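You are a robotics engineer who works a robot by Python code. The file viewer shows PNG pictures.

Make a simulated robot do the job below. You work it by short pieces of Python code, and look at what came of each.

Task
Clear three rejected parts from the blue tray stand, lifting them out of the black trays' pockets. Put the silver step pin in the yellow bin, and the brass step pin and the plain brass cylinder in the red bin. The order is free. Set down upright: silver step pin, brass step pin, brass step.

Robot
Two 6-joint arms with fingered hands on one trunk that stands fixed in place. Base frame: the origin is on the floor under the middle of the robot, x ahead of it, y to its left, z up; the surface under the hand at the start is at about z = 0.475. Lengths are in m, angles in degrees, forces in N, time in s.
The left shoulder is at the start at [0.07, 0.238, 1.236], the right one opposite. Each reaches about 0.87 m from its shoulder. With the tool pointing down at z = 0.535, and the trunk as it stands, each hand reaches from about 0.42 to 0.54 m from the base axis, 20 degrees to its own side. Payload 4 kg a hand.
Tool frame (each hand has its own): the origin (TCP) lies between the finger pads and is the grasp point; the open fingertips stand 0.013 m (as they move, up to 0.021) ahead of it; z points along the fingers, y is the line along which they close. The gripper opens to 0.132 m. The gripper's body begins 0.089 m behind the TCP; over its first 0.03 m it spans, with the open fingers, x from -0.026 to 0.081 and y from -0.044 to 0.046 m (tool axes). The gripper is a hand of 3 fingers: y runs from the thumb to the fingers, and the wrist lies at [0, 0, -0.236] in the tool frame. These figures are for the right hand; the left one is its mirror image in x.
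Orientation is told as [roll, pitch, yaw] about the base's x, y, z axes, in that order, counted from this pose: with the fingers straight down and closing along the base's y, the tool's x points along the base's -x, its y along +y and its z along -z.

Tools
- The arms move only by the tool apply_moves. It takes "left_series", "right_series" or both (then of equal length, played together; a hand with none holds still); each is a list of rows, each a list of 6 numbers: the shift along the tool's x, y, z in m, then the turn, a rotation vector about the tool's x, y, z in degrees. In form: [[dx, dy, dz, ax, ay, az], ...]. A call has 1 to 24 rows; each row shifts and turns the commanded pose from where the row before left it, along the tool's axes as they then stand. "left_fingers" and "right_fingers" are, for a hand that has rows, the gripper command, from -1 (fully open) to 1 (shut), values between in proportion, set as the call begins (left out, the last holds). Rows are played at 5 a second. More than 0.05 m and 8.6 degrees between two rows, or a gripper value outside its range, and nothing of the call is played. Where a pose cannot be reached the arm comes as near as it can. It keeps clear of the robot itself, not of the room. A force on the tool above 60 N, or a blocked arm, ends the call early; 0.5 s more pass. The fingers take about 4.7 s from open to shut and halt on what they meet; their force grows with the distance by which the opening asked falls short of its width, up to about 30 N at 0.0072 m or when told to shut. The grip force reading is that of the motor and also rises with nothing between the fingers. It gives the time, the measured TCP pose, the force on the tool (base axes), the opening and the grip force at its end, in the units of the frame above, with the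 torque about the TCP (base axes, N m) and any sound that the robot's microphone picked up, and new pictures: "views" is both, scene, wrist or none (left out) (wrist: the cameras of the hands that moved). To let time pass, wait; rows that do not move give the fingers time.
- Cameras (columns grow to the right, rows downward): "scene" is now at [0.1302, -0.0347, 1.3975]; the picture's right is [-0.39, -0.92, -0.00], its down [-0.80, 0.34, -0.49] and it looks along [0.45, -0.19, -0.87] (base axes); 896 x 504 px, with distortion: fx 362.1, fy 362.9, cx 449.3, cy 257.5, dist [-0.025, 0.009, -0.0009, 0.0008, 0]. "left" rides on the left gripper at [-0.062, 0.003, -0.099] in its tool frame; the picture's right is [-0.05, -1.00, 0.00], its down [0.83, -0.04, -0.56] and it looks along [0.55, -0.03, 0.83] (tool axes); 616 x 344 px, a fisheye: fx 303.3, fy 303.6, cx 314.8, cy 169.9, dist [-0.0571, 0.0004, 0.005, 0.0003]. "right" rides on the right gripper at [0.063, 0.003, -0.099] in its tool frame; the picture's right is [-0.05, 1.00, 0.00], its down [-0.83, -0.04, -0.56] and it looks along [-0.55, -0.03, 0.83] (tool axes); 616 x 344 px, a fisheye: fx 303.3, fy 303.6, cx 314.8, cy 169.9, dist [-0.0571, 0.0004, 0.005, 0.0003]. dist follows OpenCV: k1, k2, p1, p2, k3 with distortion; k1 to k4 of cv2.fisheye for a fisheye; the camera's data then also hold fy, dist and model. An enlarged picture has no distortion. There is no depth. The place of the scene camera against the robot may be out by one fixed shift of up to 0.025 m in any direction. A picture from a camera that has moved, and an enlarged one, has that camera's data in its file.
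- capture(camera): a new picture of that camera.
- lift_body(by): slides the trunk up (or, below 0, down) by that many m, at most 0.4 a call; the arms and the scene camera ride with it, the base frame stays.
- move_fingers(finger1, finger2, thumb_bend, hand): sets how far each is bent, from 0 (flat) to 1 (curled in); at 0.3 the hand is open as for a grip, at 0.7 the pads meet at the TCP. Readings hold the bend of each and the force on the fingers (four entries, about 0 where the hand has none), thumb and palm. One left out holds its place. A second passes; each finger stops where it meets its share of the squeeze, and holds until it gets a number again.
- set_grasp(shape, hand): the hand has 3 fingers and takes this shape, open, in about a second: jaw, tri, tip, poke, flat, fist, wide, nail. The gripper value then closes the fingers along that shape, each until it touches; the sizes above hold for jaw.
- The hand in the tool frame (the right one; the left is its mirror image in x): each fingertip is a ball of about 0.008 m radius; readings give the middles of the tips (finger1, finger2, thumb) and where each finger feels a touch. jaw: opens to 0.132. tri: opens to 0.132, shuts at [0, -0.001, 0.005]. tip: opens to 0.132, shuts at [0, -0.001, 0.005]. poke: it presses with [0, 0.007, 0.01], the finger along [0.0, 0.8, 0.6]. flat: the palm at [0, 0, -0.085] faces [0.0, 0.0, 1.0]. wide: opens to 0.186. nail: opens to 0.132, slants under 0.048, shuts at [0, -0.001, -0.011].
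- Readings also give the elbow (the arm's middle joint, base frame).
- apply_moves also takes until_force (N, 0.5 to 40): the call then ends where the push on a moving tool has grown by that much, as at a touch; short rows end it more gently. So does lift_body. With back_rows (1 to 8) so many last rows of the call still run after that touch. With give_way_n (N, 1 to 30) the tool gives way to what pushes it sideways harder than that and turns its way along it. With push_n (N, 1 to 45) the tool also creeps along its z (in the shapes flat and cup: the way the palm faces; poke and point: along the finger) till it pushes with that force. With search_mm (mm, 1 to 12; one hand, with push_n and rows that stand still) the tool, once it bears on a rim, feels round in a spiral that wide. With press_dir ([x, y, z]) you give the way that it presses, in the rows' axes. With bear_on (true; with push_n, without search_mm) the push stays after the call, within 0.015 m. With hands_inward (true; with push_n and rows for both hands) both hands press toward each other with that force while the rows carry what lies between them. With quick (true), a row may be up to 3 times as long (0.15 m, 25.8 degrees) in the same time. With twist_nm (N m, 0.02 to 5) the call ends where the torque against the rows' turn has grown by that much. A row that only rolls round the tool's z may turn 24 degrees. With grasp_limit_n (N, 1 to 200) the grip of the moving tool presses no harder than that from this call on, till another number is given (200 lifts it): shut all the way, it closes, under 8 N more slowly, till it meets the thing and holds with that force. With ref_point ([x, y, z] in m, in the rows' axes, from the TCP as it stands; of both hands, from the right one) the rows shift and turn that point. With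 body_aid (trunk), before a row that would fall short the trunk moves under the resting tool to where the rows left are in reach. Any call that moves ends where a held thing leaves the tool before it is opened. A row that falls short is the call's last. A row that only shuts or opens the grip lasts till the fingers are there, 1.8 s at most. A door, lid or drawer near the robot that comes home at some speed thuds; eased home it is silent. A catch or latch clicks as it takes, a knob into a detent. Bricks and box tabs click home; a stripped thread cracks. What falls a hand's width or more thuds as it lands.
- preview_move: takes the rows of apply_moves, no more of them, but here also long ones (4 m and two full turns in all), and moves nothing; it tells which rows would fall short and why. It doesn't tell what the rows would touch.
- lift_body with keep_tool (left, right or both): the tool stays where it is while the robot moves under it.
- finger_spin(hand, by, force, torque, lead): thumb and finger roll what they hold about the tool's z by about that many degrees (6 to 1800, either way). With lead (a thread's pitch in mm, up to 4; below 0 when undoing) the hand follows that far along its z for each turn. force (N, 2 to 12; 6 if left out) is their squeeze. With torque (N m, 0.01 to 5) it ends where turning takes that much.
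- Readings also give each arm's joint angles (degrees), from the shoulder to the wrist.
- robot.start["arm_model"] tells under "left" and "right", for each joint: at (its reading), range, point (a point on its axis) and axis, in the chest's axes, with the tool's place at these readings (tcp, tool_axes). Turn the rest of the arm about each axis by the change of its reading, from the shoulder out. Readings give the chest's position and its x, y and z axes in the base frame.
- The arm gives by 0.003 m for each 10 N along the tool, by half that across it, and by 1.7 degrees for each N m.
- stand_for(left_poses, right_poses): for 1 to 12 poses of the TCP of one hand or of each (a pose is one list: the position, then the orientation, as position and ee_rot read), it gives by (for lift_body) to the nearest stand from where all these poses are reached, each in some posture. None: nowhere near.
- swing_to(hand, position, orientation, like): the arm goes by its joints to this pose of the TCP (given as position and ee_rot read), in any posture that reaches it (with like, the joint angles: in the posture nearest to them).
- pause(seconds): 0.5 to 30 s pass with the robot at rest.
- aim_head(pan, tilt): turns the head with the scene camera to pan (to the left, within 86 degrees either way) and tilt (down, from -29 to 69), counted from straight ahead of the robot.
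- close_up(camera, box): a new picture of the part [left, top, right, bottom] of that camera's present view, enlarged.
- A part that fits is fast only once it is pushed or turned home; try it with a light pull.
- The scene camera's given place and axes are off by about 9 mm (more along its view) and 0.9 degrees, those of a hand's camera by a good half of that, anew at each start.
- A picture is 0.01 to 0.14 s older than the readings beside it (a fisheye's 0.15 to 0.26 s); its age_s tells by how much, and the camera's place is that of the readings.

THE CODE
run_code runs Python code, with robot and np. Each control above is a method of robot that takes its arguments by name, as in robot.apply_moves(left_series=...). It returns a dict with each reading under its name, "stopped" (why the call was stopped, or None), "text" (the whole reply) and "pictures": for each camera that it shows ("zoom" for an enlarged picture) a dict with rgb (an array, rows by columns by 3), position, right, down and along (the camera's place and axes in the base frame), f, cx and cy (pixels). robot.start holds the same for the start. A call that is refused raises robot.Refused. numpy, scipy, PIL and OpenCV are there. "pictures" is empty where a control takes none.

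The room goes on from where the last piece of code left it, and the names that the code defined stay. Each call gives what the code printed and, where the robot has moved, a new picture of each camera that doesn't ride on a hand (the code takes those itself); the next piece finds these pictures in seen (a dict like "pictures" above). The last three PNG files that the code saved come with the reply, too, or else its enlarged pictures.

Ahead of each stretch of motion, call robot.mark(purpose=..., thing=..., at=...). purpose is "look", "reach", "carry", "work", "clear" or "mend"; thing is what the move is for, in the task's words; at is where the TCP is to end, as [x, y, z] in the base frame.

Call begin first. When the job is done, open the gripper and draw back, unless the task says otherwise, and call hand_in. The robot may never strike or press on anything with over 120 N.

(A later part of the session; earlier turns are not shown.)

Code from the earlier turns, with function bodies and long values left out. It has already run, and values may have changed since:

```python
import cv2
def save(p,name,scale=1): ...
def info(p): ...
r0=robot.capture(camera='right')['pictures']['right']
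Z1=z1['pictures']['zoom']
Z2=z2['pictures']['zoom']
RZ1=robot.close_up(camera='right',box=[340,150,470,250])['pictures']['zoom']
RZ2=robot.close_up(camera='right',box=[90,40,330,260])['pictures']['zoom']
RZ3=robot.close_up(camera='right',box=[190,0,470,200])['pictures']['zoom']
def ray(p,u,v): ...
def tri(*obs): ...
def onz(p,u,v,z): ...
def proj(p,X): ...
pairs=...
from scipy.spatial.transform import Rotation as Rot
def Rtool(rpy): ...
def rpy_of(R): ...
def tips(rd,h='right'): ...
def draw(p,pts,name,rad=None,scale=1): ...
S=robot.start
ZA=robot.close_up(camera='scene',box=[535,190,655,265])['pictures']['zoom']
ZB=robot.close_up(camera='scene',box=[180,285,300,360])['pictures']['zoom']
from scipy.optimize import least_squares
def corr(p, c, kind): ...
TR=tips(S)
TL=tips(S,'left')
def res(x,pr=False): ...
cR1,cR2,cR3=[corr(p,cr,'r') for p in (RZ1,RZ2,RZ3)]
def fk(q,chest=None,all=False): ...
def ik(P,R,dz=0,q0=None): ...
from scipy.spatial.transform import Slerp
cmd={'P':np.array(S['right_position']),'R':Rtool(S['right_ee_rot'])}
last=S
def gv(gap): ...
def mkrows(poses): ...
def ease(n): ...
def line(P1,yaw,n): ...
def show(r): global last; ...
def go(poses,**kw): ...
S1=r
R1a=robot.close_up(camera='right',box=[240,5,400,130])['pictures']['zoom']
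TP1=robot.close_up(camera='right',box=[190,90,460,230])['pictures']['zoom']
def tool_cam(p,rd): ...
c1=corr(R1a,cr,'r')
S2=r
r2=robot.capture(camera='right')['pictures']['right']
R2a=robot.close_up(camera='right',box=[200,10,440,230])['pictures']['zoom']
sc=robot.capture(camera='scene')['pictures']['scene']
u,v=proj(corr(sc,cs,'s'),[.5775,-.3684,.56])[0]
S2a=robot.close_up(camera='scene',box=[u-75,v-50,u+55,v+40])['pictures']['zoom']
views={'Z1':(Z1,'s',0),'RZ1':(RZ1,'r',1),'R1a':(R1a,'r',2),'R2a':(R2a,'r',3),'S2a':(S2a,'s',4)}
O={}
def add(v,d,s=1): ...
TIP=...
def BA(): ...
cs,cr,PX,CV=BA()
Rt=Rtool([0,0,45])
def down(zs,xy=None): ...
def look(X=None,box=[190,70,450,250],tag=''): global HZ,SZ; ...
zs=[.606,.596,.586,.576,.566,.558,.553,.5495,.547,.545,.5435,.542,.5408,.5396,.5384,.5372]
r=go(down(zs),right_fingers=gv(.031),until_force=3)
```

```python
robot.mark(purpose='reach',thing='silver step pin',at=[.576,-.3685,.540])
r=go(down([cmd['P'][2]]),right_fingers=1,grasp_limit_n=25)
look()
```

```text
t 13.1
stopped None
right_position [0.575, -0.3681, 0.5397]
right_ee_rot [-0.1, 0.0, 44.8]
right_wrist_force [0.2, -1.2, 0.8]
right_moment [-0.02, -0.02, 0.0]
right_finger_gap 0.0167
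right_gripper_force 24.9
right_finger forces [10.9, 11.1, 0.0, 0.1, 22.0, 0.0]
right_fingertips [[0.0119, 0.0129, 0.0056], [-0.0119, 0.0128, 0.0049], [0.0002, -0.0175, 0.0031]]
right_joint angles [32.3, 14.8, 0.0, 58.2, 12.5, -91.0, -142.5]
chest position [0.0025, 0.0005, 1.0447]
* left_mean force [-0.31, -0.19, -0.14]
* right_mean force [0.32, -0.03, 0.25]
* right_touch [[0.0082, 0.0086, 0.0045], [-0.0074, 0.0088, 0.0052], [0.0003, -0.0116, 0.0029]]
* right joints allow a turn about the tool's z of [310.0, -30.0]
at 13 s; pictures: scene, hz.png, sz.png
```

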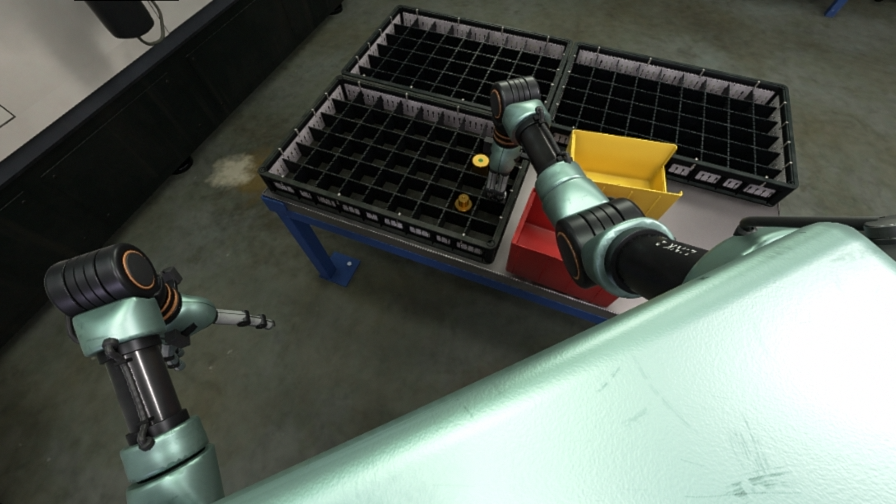

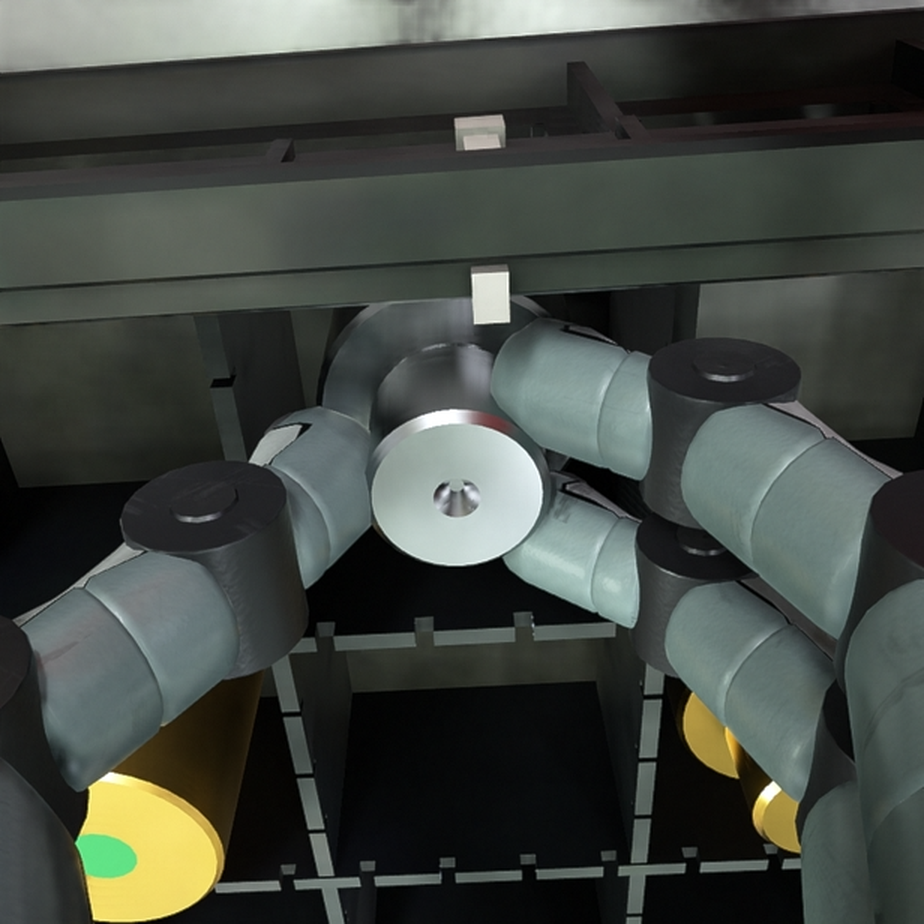

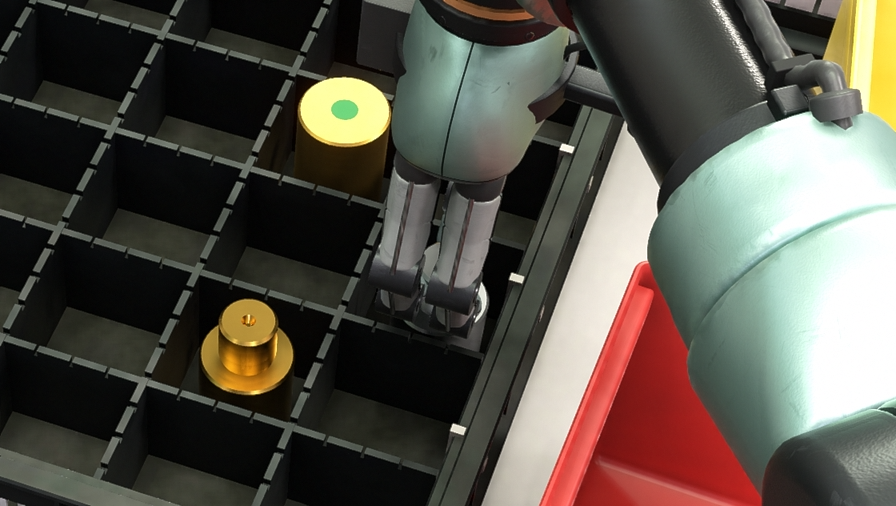

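```python
cZ2=corr(Z2,cs,0);cR2=corr(RZ2,cr,0);cR3=corr(RZ3,cr,0)
for k,(a,b) in pairs.items():
    if a[0] is Z2: print(k,*tri((cZ2,)+a[1:],(corr(b[0],cr,0),)+b[1:]))
robot.mark(purpose='carry',thing='silver step pin',at=[.576,-.3685,.68])
ps=line(np.r_[cmd['P'][:2],.68],45,11)
print(robot.preview_move(right_series=mkrows(ps))['text'])
r=go(ps)
look()
```

```text
red_top_far_left [ 0.5063 -0.4074  0.5989] [0.0007, 0.0007]
red_top_near_left [ 0.4068 -0.2998  0.5974] [0.0006, 0.0006]
red_top_far_right [ 0.337  -0.5631  0.6053] [0.0004, 0.0004]
red_floor_far_left [ 0.4965 -0.4077  0.4843] [0.0011, 0.0011]
red_floor_far_right [ 0.3387 -0.5564  0.4844] [0.0015, 0.0015]
yel_top_far_left [ 0.6166 -0.5769  0.6029] [0.0001, 0.0001]
yel_top_near_left [ 0.501  -0.4936  0.598 ] [0.0008, 0.0008]
yel_top_near_right [ 0.3804 -0.7286  0.541 ] [0.0003, 0.0003]
yel_top_far_right [ 0.4785 -0.7611  0.6061] [0.0005, 0.0005]
yel_bot_near_right [ 0.3686 -0.6789  0.4777] [0.0018, 0.0018]
yel_floor_far_left [ 0.5639 -0.5616  0.5465] [0.0012, 0.0012]
every row is in reach
right fingertips at the last pose, as now bent (base frame): [[0.558, -0.367, 0.675], [0.575, -0.35, 0.675], [0.588, -0.38, 0.677]]
t 14.5
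stopped stopped in row 6 (right hand): the held thing left the tool; the commanded pose is now the measured one
right_position [0.5756, -0.3675, 0.6153]
right_ee_rot [-0.2, -0.1, 44.8]
right_wrist_force [0.3, -0.5, -0.7]
right_moment [0.0, 0.02, -0.05]
right_finger_gap 0.0003
right_gripper_force 0.0
right_finger forces [0.1, 0.0, 0.1, 0.0, 0.0, 0.0]
right_fingertips [[0.0117, 0.0047, 0.0049], [-0.0114, 0.0049, 0.0053], [0.0003, -0.0081, 0.0021]]
right_joint angles [32.8, 16.7, 0.0, 70.6, 14.5, -103.8, -140.3]
chest position [0.0022, 0.0008, 1.0448]
* right joints allow a turn about the tool's z of [310.0, -30.0]
* stopped in row 6 (right hand) the held thing left the tool; the commanded pose is now the measured one
at 15 s; pictures: scene, hz.png, sz.png
```

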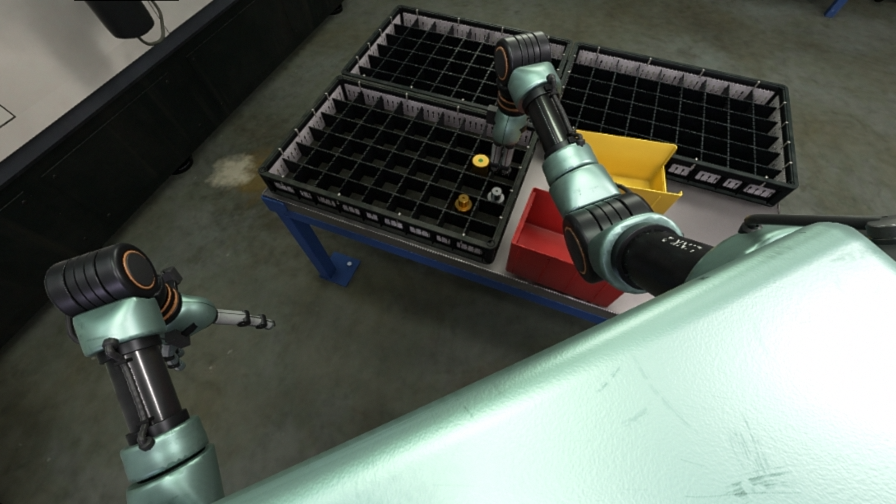

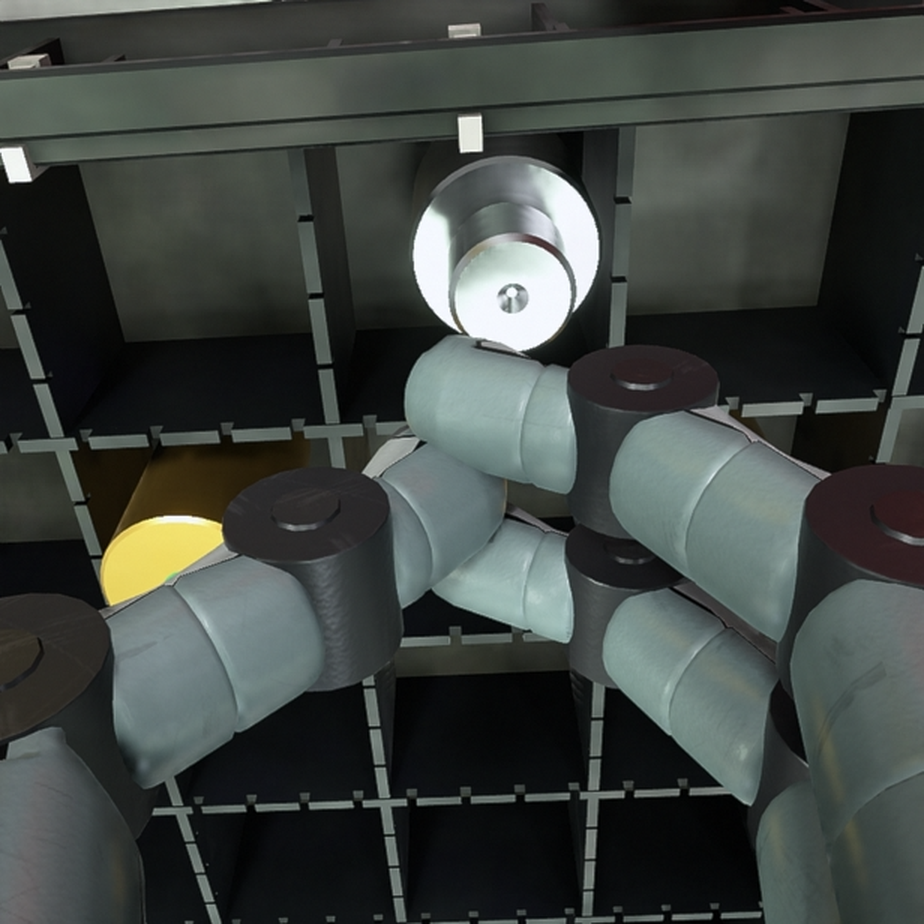

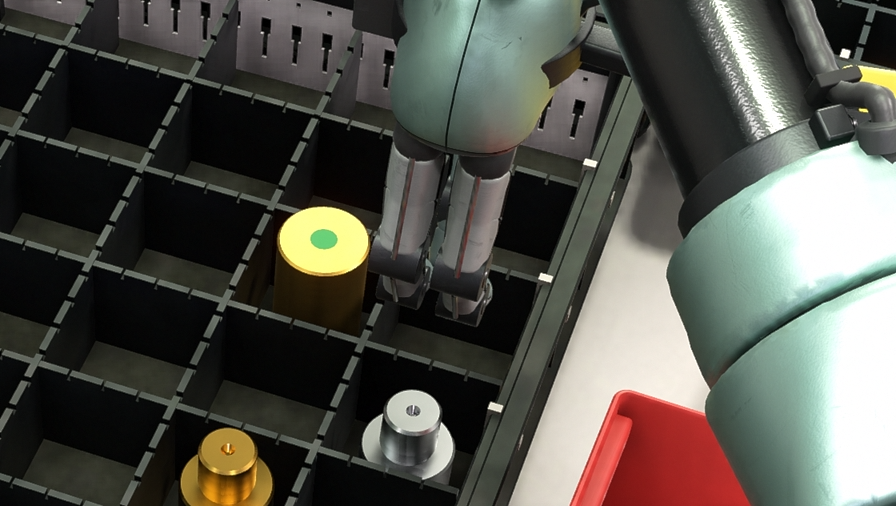

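```python
print(r['text'])
LOG=[r]
h=corr(HZ,cr,0);s_=corr(SZ,cs,0)
print('silver',tri((h,512.5/1.5,298/1.5),(s_,412.5,411)),onz(h,512.5/1.5,298/1.5,.5437))
print('tab2',tri((h,470/1.5,133/1.5),(s_,495,408)),onz(h,470/1.5,133/1.5,.5522),PX['tab2'])
print('shoulder',onz(h,506/1.5,250/1.5,.5217))
tc=tool_cam(h,r)
for nm,uv,x in [('th_dist',(306,510),.011),('th_mid',(2,660),.012),('f_dist',(641,374),.023),('f_mid',(915,515),.024),('f1tip',(462,397),.012)]:
    o,d=ray(tc,uv[0]/1.5,uv[1]/1.5);print(nm,o+d*(x-o[0])/d[0])
```

```text
t: 14.5
left_position: [0.4329, 0.2378, 0.6006]
left_ee_rot: [0.1, 0.0, 0.1]
left_wrist_force: [0.7, -0.6, 1.3]
left_moment: [0.01, 0.0, -0.02]
left_finger_gap: 0.1318
left_gripper_force: 0.0
left_shape: jaw
left_bend: [0.3, 0.3, 0.3]
left_finger forces: [0.0, 0.1, 0.1, 0.0, 0.0, 0.0]
left_fingertips: [[-0.0121, 0.0744, 0.0053], [0.0113, 0.0746, 0.005], [-0.0005, -0.0747, 0.0044]]
left_joint angles: [5.8, 0.0, 0.0, 109.6, 0.0, -115.2, 90.0]
left_elbow: [0.1305, 0.2397, 0.7299]
right_position: [0.5756, -0.3675, 0.6153]
right_ee_rot: [-0.2, -0.1, 44.8]
right_wrist_force: [0.3, -0.5, -0.7]
right_moment: [0.0, 0.02, -0.05]
right_finger_gap: 0.0003
right_gripper_force: 0.0
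right_shape: jaw
right_bend: [0.71, 0.71, 0.7]
right_finger forces: [0.1, 0.0, 0.1, 0.0, 0.0, 0.0]
right_fingertips: [[0.0117, 0.0047, 0.0049], [-0.0114, 0.0049, 0.0053], [0.0003, -0.0081, 0.0021]]
right_joint angles: [32.8, 16.7, 0.0, 70.6, 14.5, -103.8, -140.3]
right_elbow: [0.2621, -0.3283, 0.8037]
right joints allow a turn about the tool's z of: [310.0, -30.0]
trunk travel left (down, up): [-0.492, 0.448]
chest position: [0.0022, 0.0008, 1.0448]
chest axes: [[1.0, 0.0, -0.0024], [0.0, 1.0, 0.0003], [0.0024, -0.0003, 1.0]]
head pan, tilt: [-23.2, 60.5]
stopped in row 6 (right hand): the held thing left the tool; the commanded pose is now the measured one
silver (array([ 0.5707, -0.3575,  0.5441]), [0.0017, 0.0017]) [ 0.5723 -0.3564  0.5437]
tab2 (array([ 0.5529, -0.3853,  0.5513]), [0.0013, 0.0013]) [ 0.5539 -0.3847  0.5522] [ 0.5512 -0.3859  0.5522]
shoulder [ 0.5711 -0.3576  0.5217]
th_dist [ 0.011  -0.0167 -0.0212]
th_mid [ 0.012  -0.0401 -0.0429]
f_dist [ 0.023   0.0177 -0.018 ]
f_mid [ 0.024   0.0331 -0.0448]
f1tip [ 0.012  -0.0001 -0.0002]
at 15 s; pictures: none, as the robot has not moved
```

```python
def warp_to(src,dst,z):
    # map picture src into the view dst by the plane at height z
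    H,W=dst['rgb'].shape[:2];c=np.array([[0,0],[W,0],[W,H],[0,H]],np.float32)
    X=np.array([onz(dst,u,v,z) for u,v in c]);M=cv2.getPerspectiveTransform(proj(src,X).astype(np.float32),c)
    return cv2.warpPerspective(src['rgb'],M,(W,H))
u,v=proj(corr(sc,cs,'s'),[.5775,-.3684,.56])[0]
S3a=robot.close_up(camera='scene',box=[u-75,v-50,u+55,v+40])['pictures']['zoom']
R3a=robot.close_up(camera='right',box=[200,10,440,230])['pictures']['zoom']
print(info(S3a),info(R3a))
q=dict(S3a);q.update({k:S2a[k] for k in ('position','right','down','along')})
w=warp_to(q,S2a,.53)
g=lambda a:(255*(cv2.cvtColor(a,cv2.COLOR_RGB2GRAY)/255.)**.6).astype(np.uint8)
save(np.dstack([g(S2a['rgb']),g(w),g(w)]),'d1.png',1.6)
save(np.dstack([g(R2a['rgb']),g(R3a['rgb']),g(R3a['rgb'])]),'d2.png',2)
save(R3a,'d3.png',2)
```

```text
{'position': array([ 0.1307, -0.0338,  1.2079]), 'right': array([-0.3943, -0.919 ,  0.0006]), 'down': array([-0.8007,  0.3433, -0.491 ]), 'along': array([ 0.451 , -0.1941, -0.8712]), 'f': 2028.6, 'cx': 221.5, 'cy': 701.7, 'age_s': 0.053, 'rgb': (506, 896, 3)} {'position': array([ 0.5294, -0.4095,  0.7129]), 'right': array([-0.6645,  0.7473, -0.0021]), 'down': array([0.6185, 0.5515, 0.5598]), 'along': array([ 0.4194,  0.3708, -0.8287]), 'f': 639.2, 'cx': 292.3, 'cy': 445.2, 'age_s': 0.226, 'rgb': (616, 616, 3)}
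at 15 s; pictures: d1.png, d2.png, d3.png
```

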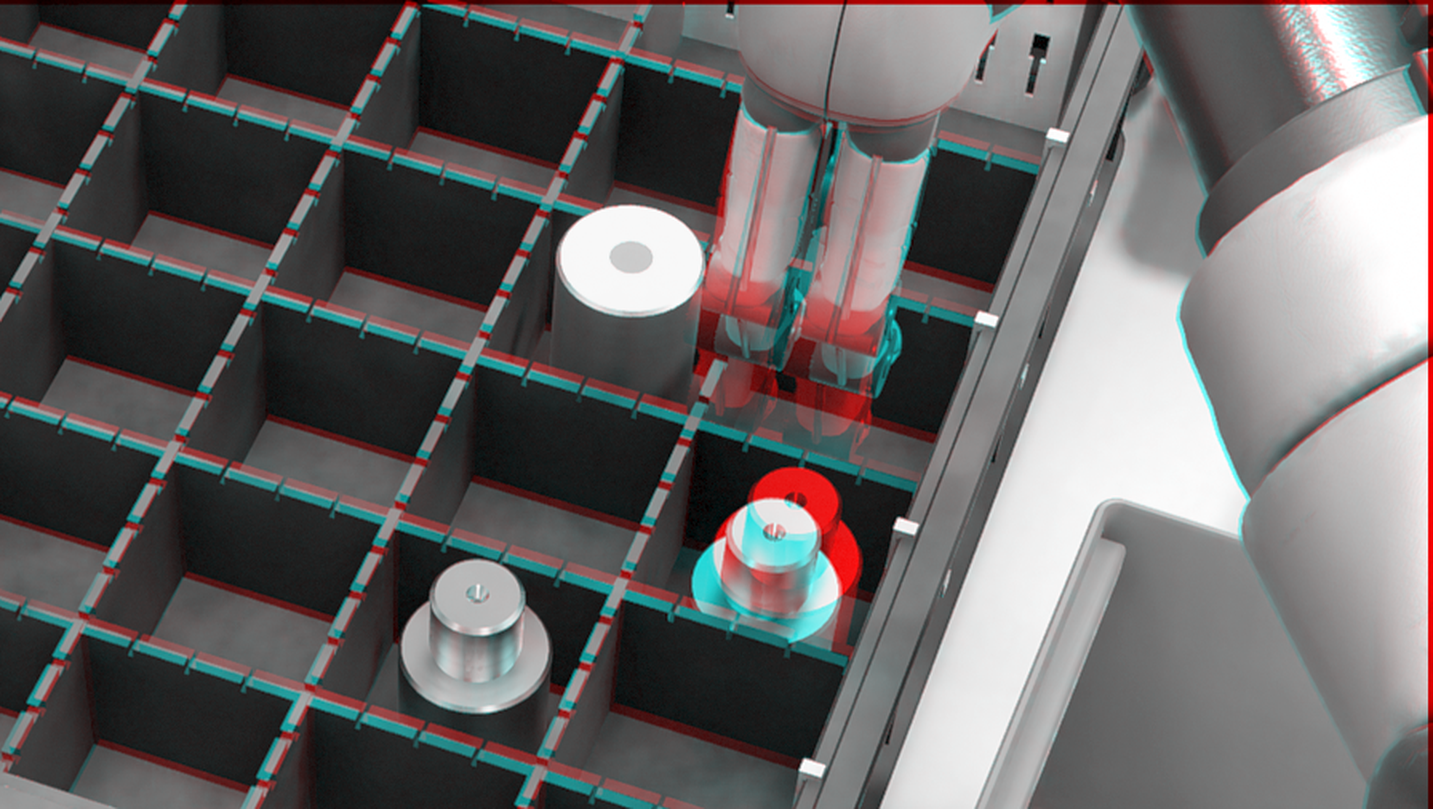

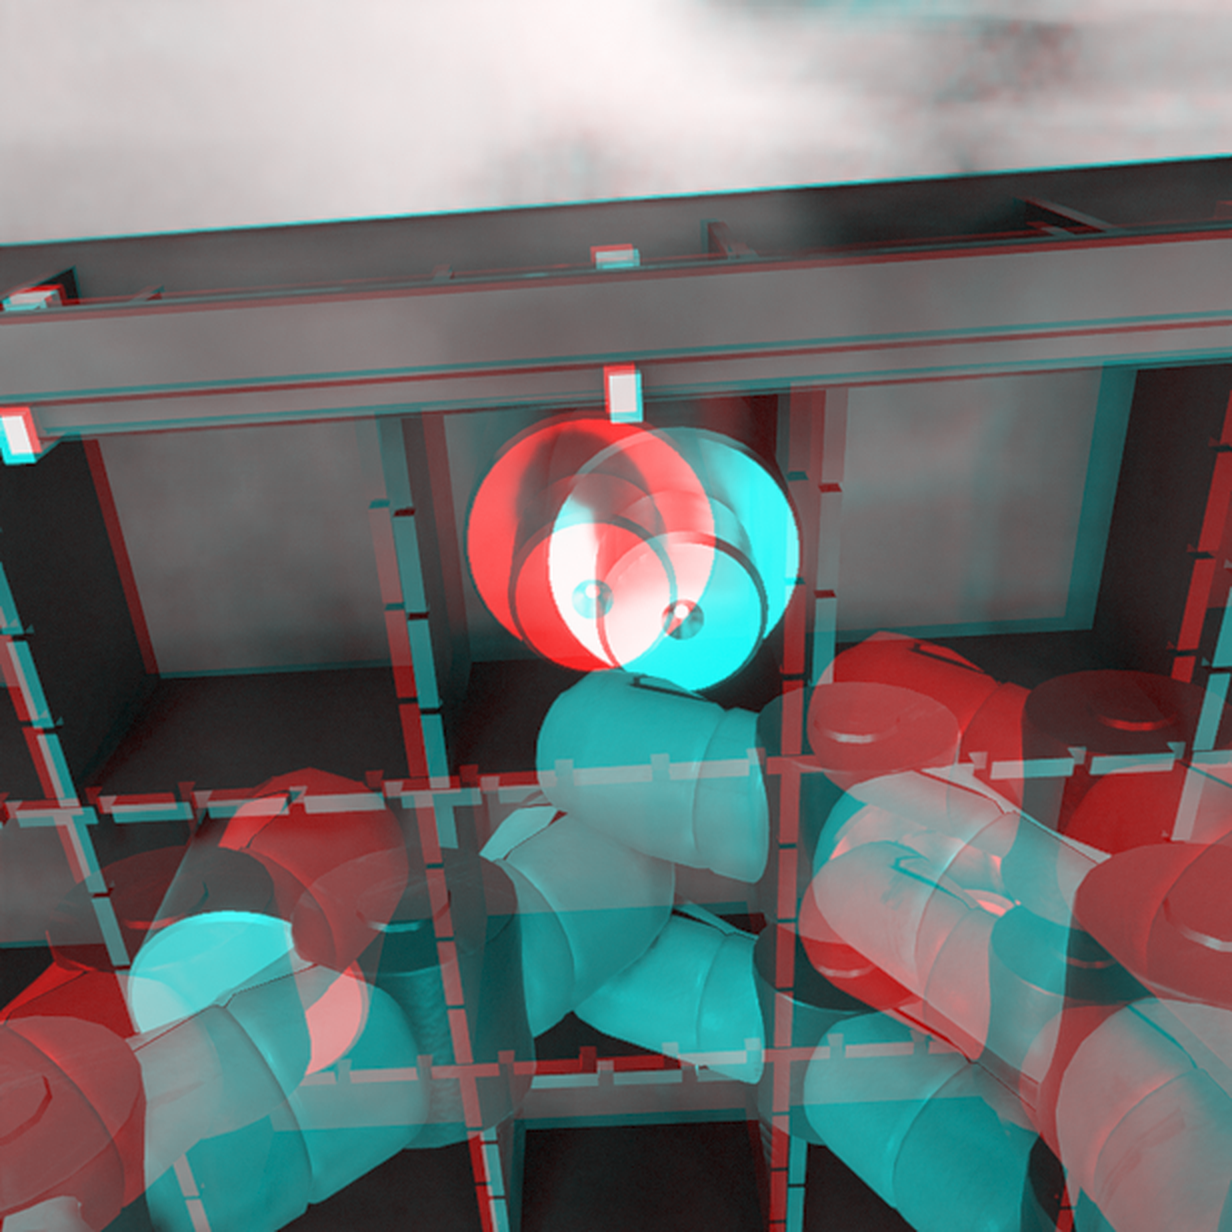

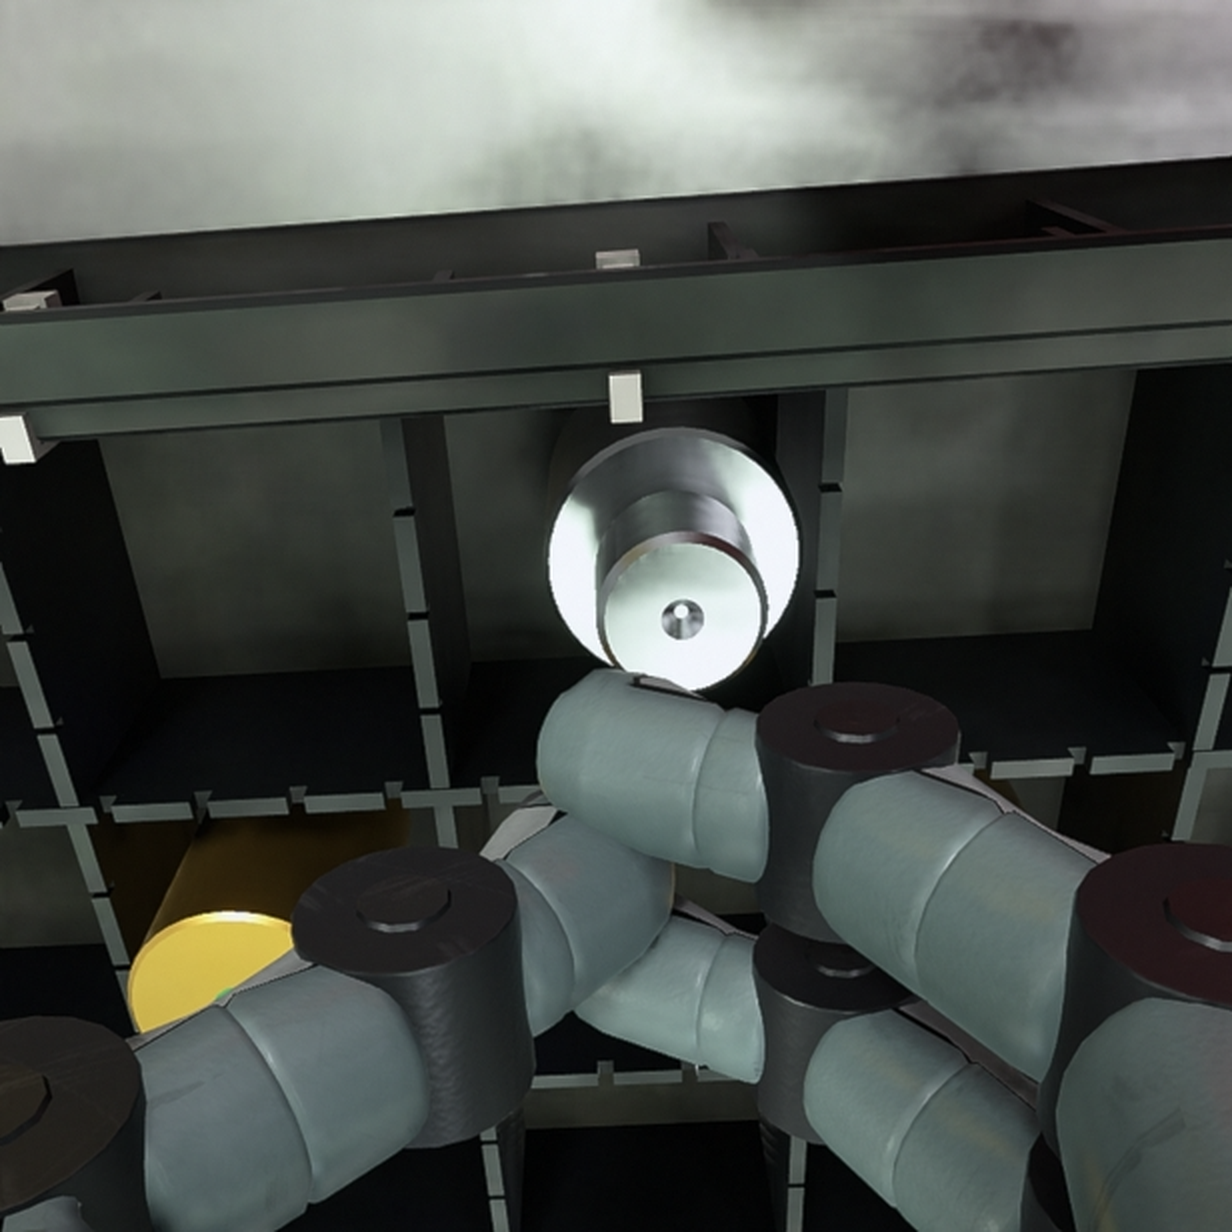

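```python
def show(r):
    global last;last=r;LOG.append(r)
    for k in ('t','stopped','right_position','right_ee_rot','right_wrist_force','right_moment','right_finger_gap','right_gripper_force','right_bend','right_finger forces','right_fingertips','right_joint angles'): print(k,r.get(k))
    for k in r:
        if k not in S and 'allow' not in k and not k.startswith('left') and not k.startswith('stopped'): print('*',k,r[k])
def Rl(yaw,lean): return Rtool([0,0,yaw])@Rot.from_rotvec([lean,0,0],degrees=True).as_matrix()
Rg=Rl(45,-4.5)
print((np.array([[0,.013,.0052],[0,-.0175,.003]])@Rg.T))
pin=np.array([.5687,-.3579,.537]);ty=Rt[:,1]
tgt=pin-0.002*ty-Rg@[0,0,.005];print(tgt)
robot.mark(purpose='mend',thing='silver step pin',at=list(tgt))
sl=Slerp([0,1],Rot.from_matrix([cmd['R'],Rg]));P0=cmd['P'].copy()
zs=[.611,.602,.592,.582,.572,.563,.556,.551,.5475,.545,.5435,.542,.5408,.5396,.5384]
ss=np.r_[ease(5),np.ones(len(zs)-5)]
ps=[(np.r_[P0[:2]+(tgt[:2]-P0[:2])*s,z],sl(s).as_matrix()) for s,z in zip(ss,zs)]
r=go(ps,right_fingers=gv(.027),until_force=2.5,grasp_limit_n=200)
if r['stopped']: cmd['P'][:2]=ps[-1][0][:2];cmd['R']=Rg
look()
```

```text
[[-0.0095  0.0095 -0.0042]
 [ 0.0122 -0.0122 -0.0044]]
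[ 0.5704 -0.3596  0.542 ]
t 19.3
stopped stopped in row 15 (right hand): the force on the tool changed by as much as was asked; the commanded pose now lies on the row's line, as far along as the tool got
right_position [0.5706, -0.3597, 0.5417]
right_ee_rot [4.5, -0.4, 44.8]
right_wrist_force [0.5, 0.0, 2.3]
right_moment [0.02, 0.03, 0.0]
right_finger_gap 0.0272
right_gripper_force 0.0
right_bend [0.62, 0.62, 0.62]
right_finger forces [0.2, 1.1, 0.1, 0.0, 0.1, 0.0]
right_fingertips [[0.0122, 0.0211, 0.005], [-0.0115, 0.0213, 0.0054], [0.0, -0.0223, 0.0035]]
right_joint angles [34.4, 15.0, 0.0, 54.5, 15.3, -93.2, -143.3]
* right_touch [None, [-0.0073, 0.0219, 0.013], None]
at 19 s; pictures: scene, hz.png, sz.png
```

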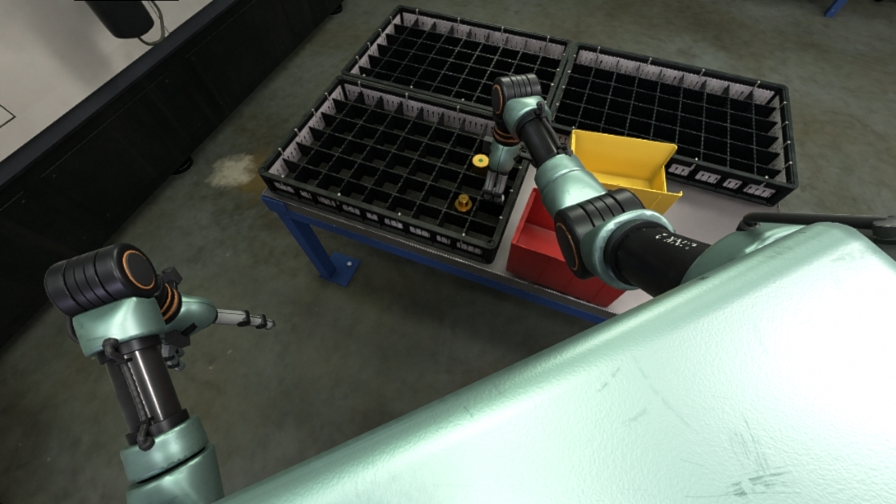

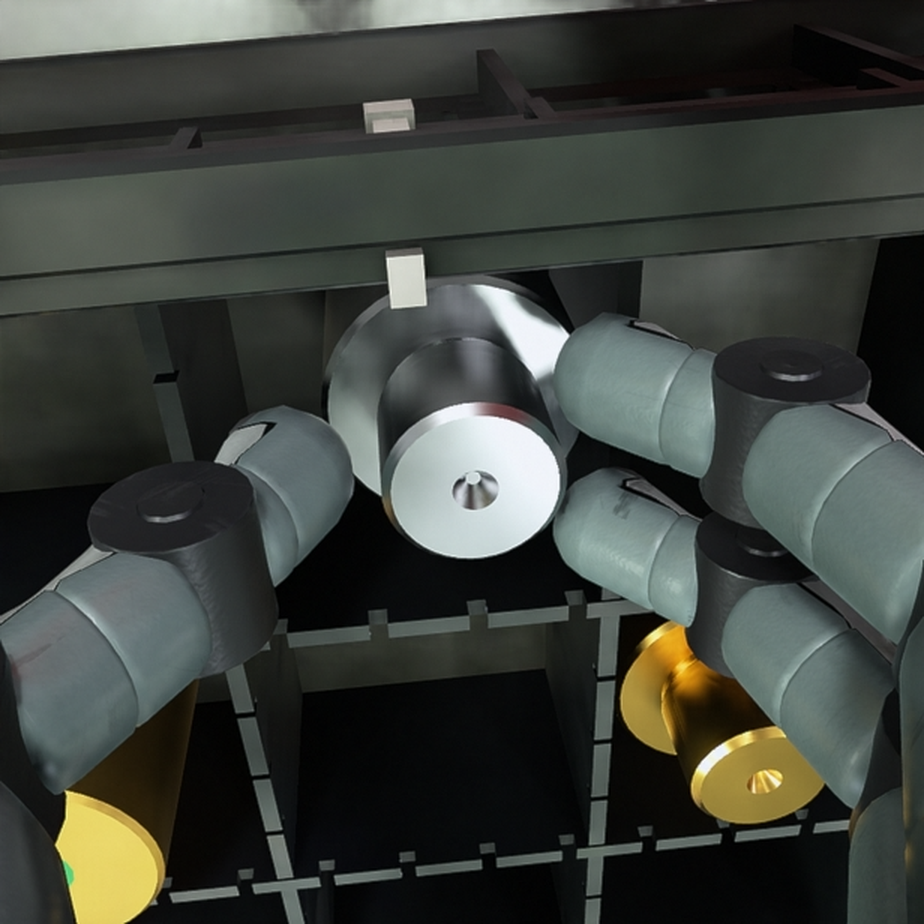

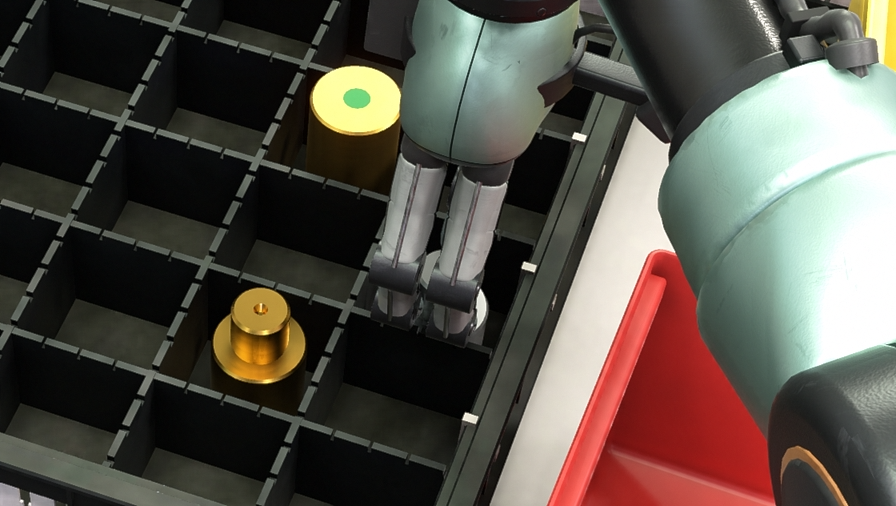

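```python
robot.mark(purpose='mend',thing='silver step pin',at=[.5704,-.3596,.546])
z0=cmd['P'][2]
r=go(down([z0-.001,z0-.002,z0-.002,z0-.002,z0-.002,z0-.002]),right_fingers=gv(.013))
Ha=robot.close_up(camera='right',box=[190,70,450,250])['pictures']['zoom'];save(Ha,'ha.png',1.5)
r=go(down([z0-.001,z0,z0+.001,z0+.002,z0+.003,z0+.004,z0+.004,z0+.004,z0+.004]))
look()
```

```text
t 20.6
stopped None
right_position [0.5701, -0.359, 0.5384]
right_ee_rot [4.5, -0.4, 44.8]
right_wrist_force [1.0, -0.9, -0.7]
right_moment [0.0, -0.02, 0.0]
right_finger_gap 0.0176
right_gripper_force 21.4
right_bend [0.67, 0.66, 0.65]
right_finger forces [9.5, 10.6, 0.1, 0.0, 19.7, 0.1]
right_fingertips [[0.0125, 0.0144, 0.0047], [-0.011, 0.0147, 0.0052], [-0.0006, -0.0153, 0.0029]]
right_joint angles [34.3, 15.0, 0.0, 54.3, 15.3, -92.8, -143.4]
* right_mean force [0.71, -0.89, 0.02]
* right_touch [[0.0072, 0.0104, 0.0043], [-0.0083, 0.0103, 0.0031], [-0.0016, -0.0098, 0.004]]
t 22.5
stopped None
right_position [0.5704, -0.3589, 0.5418]
right_ee_rot [4.6, -0.4, 44.7]
right_wrist_force [1.1, 0.1, -4.8]
right_moment [-0.01, -0.02, 0.01]
right_finger_gap 0.0168
right_gripper_force 15.6
right_bend [0.66, 0.66, 0.65]
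right_finger forces [6.9, 8.1, 0.1, 0.0, 13.0, 0.0]
right_fingertips [[0.0125, 0.0148, 0.0055], [-0.011, 0.0147, 0.0052], [-0.0006, -0.0153, 0.0029]]
right_joint angles [34.1, 15.0, 0.0, 55.5, 15.4, -93.7, -143.1]
* right_mean force [0.06, -0.49, -4.53]
* right_touch [[0.0069, 0.0115, 0.0037], [-0.0077, 0.0112, 0.005], [-0.0013, -0.0102, 0.0048]]
at 23 s; pictures: scene, ha.png, hz.png, sz.png
```

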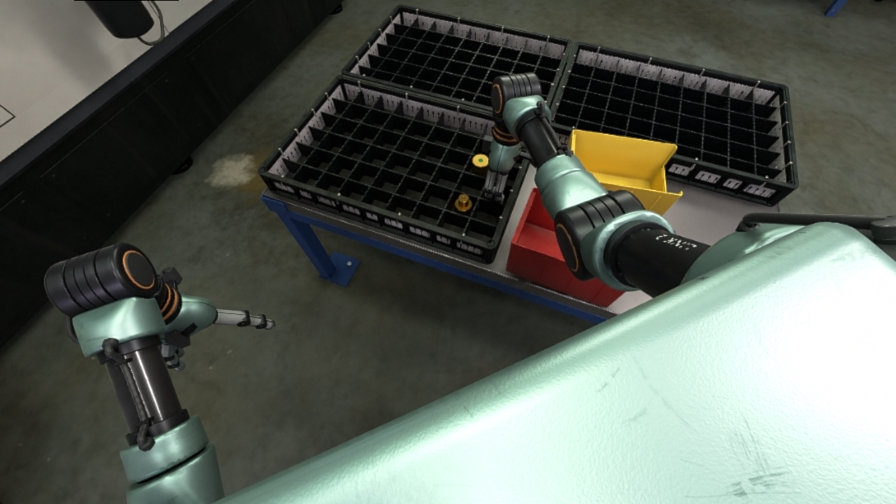

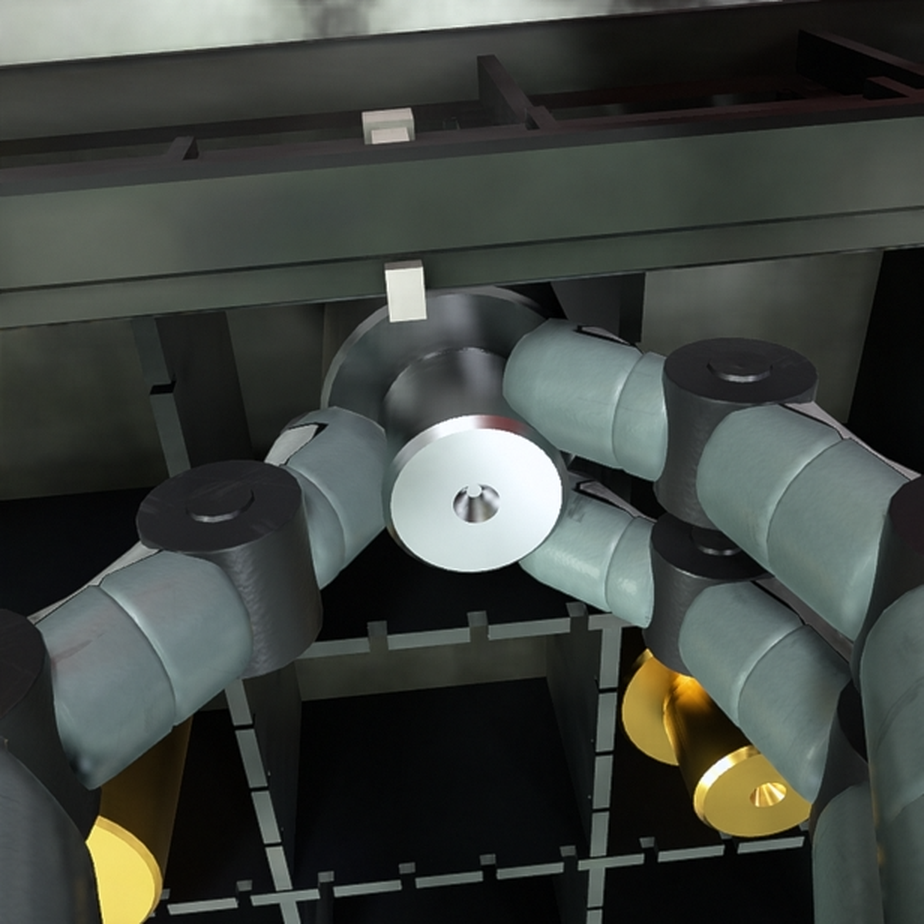

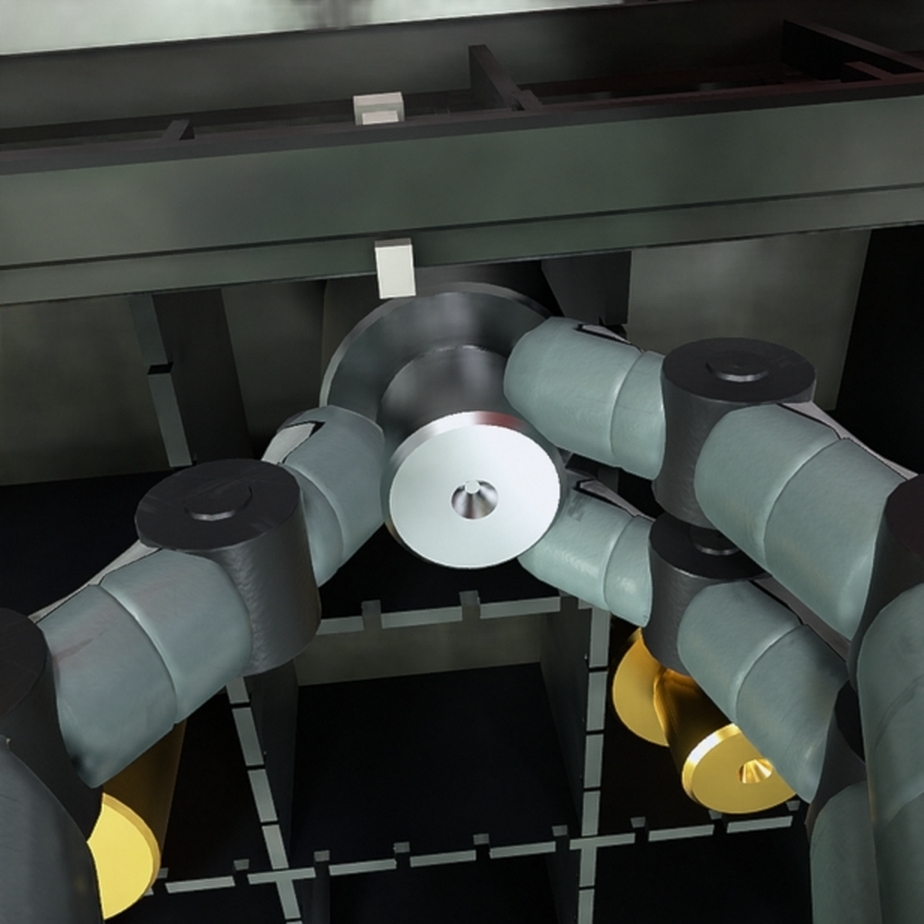

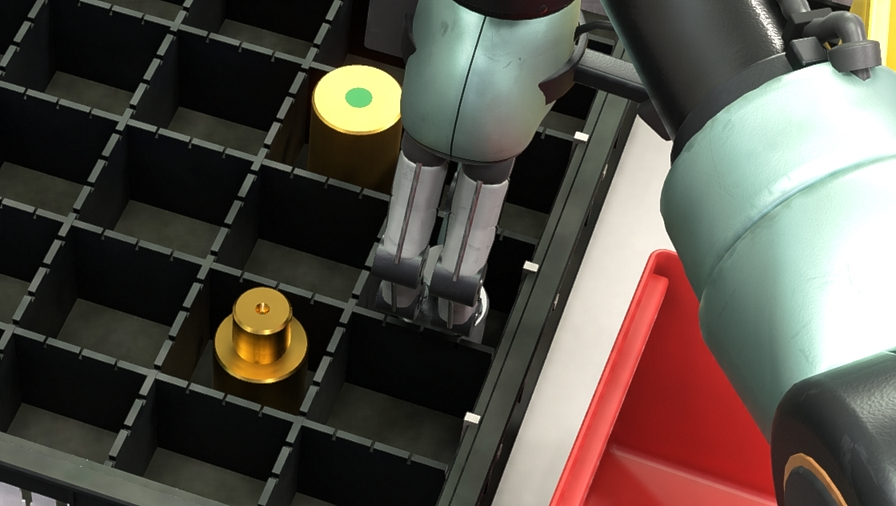

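```python
Hb=HZ
def track(ref,new,uv,rad=62):
    a=cv2.cvtColor(ref['rgb'],cv2.COLOR_RGB2GRAY);b=cv2.cvtColor(new['rgb'],cv2.COLOR_RGB2GRAY)
    u,v=int(uv[0]),int(uv[1]);t=a[v-rad:v+rad,u-rad:u+rad]
    m=cv2.matchTemplate(b,t,cv2.TM_CCOEFF_NORMED);_,mx,_,l=cv2.minMaxLoc(m)
    x,y=l;sx=(m[y,x-1]-m[y,x+1])/2/(m[y,x-1]+m[y,x+1]-2*mx);sy=(m[y-1,x]-m[y+1,x])/2/(m[y-1,x]+m[y+1,x]-2*mx)
    return round(x+sx+rad-u,1),round(y+sy+rad-v,1),round(mx,2)
print('first',track(Ha,Hb,(318,330)))
robot.mark(purpose='carry',thing='silver step pin',at=[.574,-.363,.575])
P0=cmd['P'].copy()
dzs=[.002,.005,.009,.013,.017,.021,.025,.028,.030]
ps=[(P0-ty*.005*s+[0,0,d],Rg) for s,d in zip(ease(len(dzs)),dzs)]
r=go(ps)
look();print(track(Hb,HZ,(316,327)))
```

```text
first (np.float32(-1.2), np.float32(-2.4), 0.99)
t 24.7
stopped None
right_position [0.5742, -0.3619, 0.5729]
right_ee_rot [4.5, -0.4, 44.7]
right_wrist_force [-0.7, 0.0, -4.9]
right_moment [-0.01, -0.02, -0.03]
right_finger_gap 0.0168
right_gripper_force 15.4
right_bend [0.66, 0.66, 0.65]
right_finger forces [7.0, 8.1, 0.1, 0.0, 13.2, 0.0]
right_fingertips [[0.0125, 0.0148, 0.0055], [-0.011, 0.0147, 0.0052], [-0.0006, -0.0153, 0.0029]]
right_joint angles [34.8, 16.0, 0.0, 59.8, 16.2, -98.7, -142.4]
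* right_touch [[0.0072, 0.0114, 0.0037], [-0.0085, 0.0113, 0.0041], [-0.0006, -0.0099, 0.0043]]
(np.float32(0.2), np.float32(-0.1), 0.98)
at 25 s; pictures: scene, hz.png, sz.png
```

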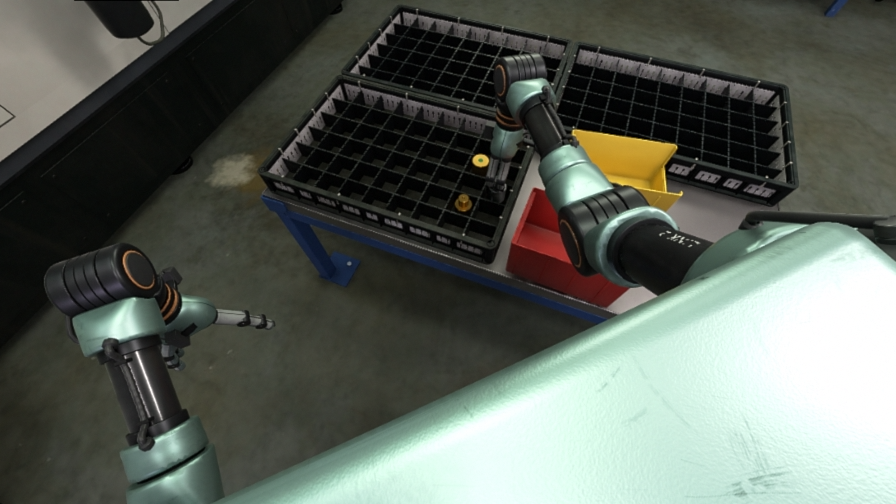

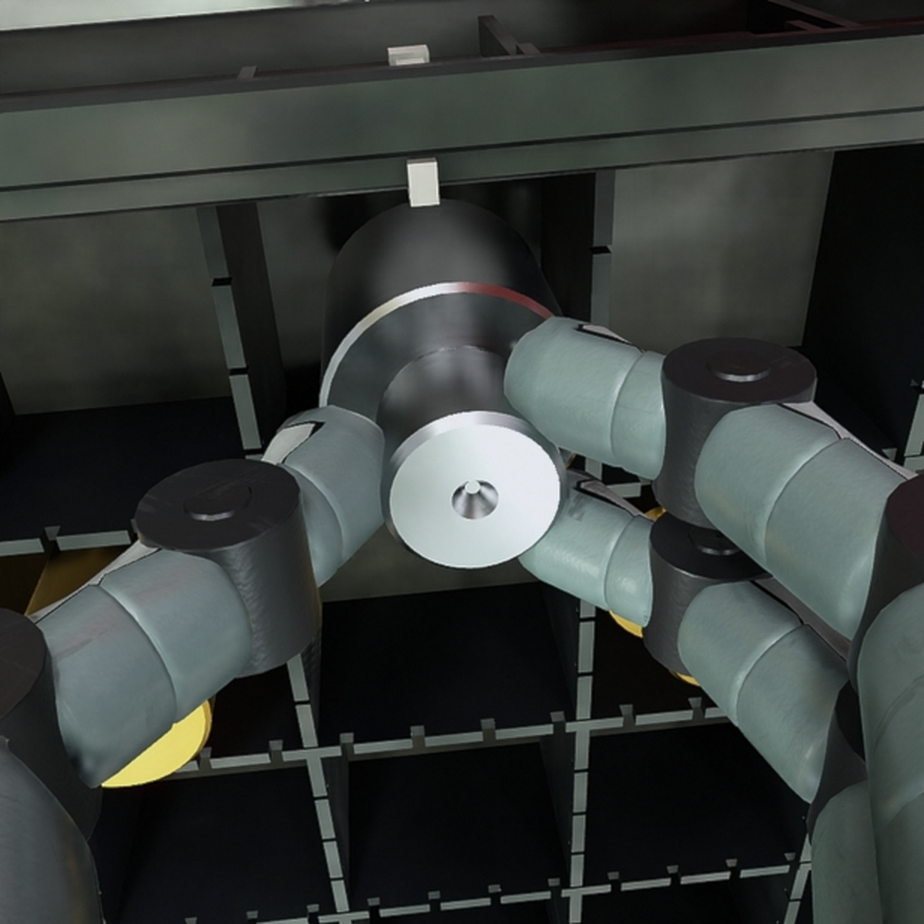

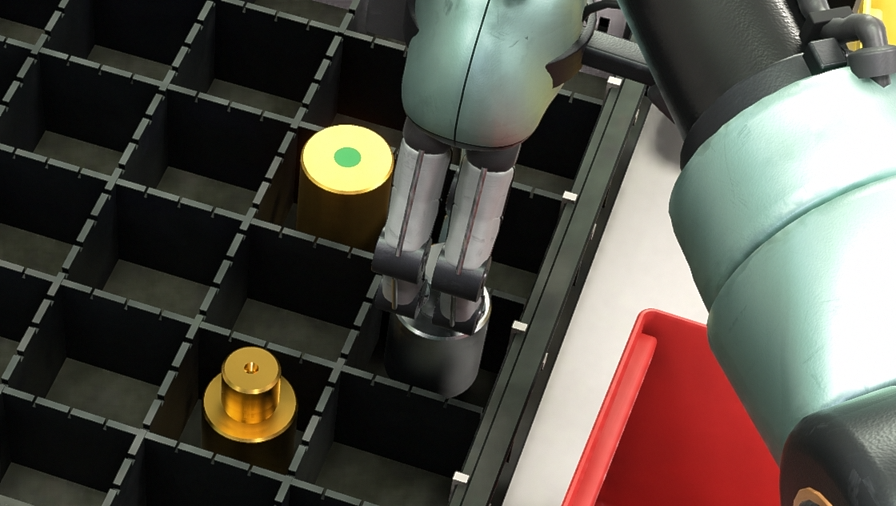

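```python
yr=np.array([onz(cZ2,*uv,.601)[:2] for uv in [(403,87),(392,195)]]);print(yr)
print('yel floor',[onz(cR2,*uv,.48)[:2] for uv in [(471,403),(232,292)]],onz(cR2,281,142,.476))
def sm(t): t=np.clip(t,0,1);return t*t*(3-2*t)
def arc(xy,z,yaw0,yaw1,lean,n,nz,n0):
    P0=cmd['P'].copy();ps=[]
    for i in range(1,n+1):
        s=sm((i-n0)/(n-n0));ps.append((np.r_[P0[:2]+(np.array(xy)-P0[:2])*s,P0[2]+(z-P0[2])*sm(i/nz)],Rl(yaw0+(yaw1-yaw0)*s,lean)))
    return ps
YEL=np.array([.494,-.626])
ps=arc(YEL,.686,45,-36,-4.5,24,13,6)
pv=robot.preview_move(right_series=mkrows(ps))['text'];print(pv)
if pv.startswith('every'):
    robot.mark(purpose='carry',thing='silver step pin',at=[*YEL,.686])
    r=go(ps)
    look();print(track(Hb,HZ,(316,327)))
    rf=robot.capture(camera='right')['pictures']['right'];draw(corr(rf,cr,0),[np.r_[YEL,.48]],'rf.png',.0195,2)
```

```text
[[ 0.6179 -0.5782]
 [ 0.4987 -0.4914]]
yel floor [array([ 0.613 , -0.5813]), array([ 0.4844, -0.7618])] [ 0.3704 -0.6787  0.476 ]
every row is in reach
right fingertips at the last pose, as now bent (base frame): [[0.493, -0.607, 0.68], [0.512, -0.621, 0.68], [0.484, -0.639, 0.68]]
t 30.4
stopped None
right_position [0.4934, -0.6259, 0.684]
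right_ee_rot [4.7, 0.3, -36.0]
right_wrist_force [-0.4, 0.0, -5.4]
right_moment [-0.01, -0.03, -0.01]
right_finger_gap 0.0168
right_gripper_force 15.2
right_bend [0.66, 0.66, 0.65]
right_finger forces [7.0, 8.2, 0.0, 0.0, 13.1, 0.0]
right_fingertips [[0.0125, 0.0148, 0.0055], [-0.011, 0.0147, 0.0052], [-0.0006, -0.0153, 0.0029]]
right_joint angles [33.0, 50.9, 0.0, 56.6, 45.9, -98.7, -79.0]
* right_touch [[0.0069, 0.0113, 0.004], [-0.0082, 0.0113, 0.0046], [-0.001, -0.0101, 0.0041]]
(np.float32(-0.1), np.float32(0.1), 0.6)
at 30 s; pictures: scene, hz.png, sz.png, rf.png
```

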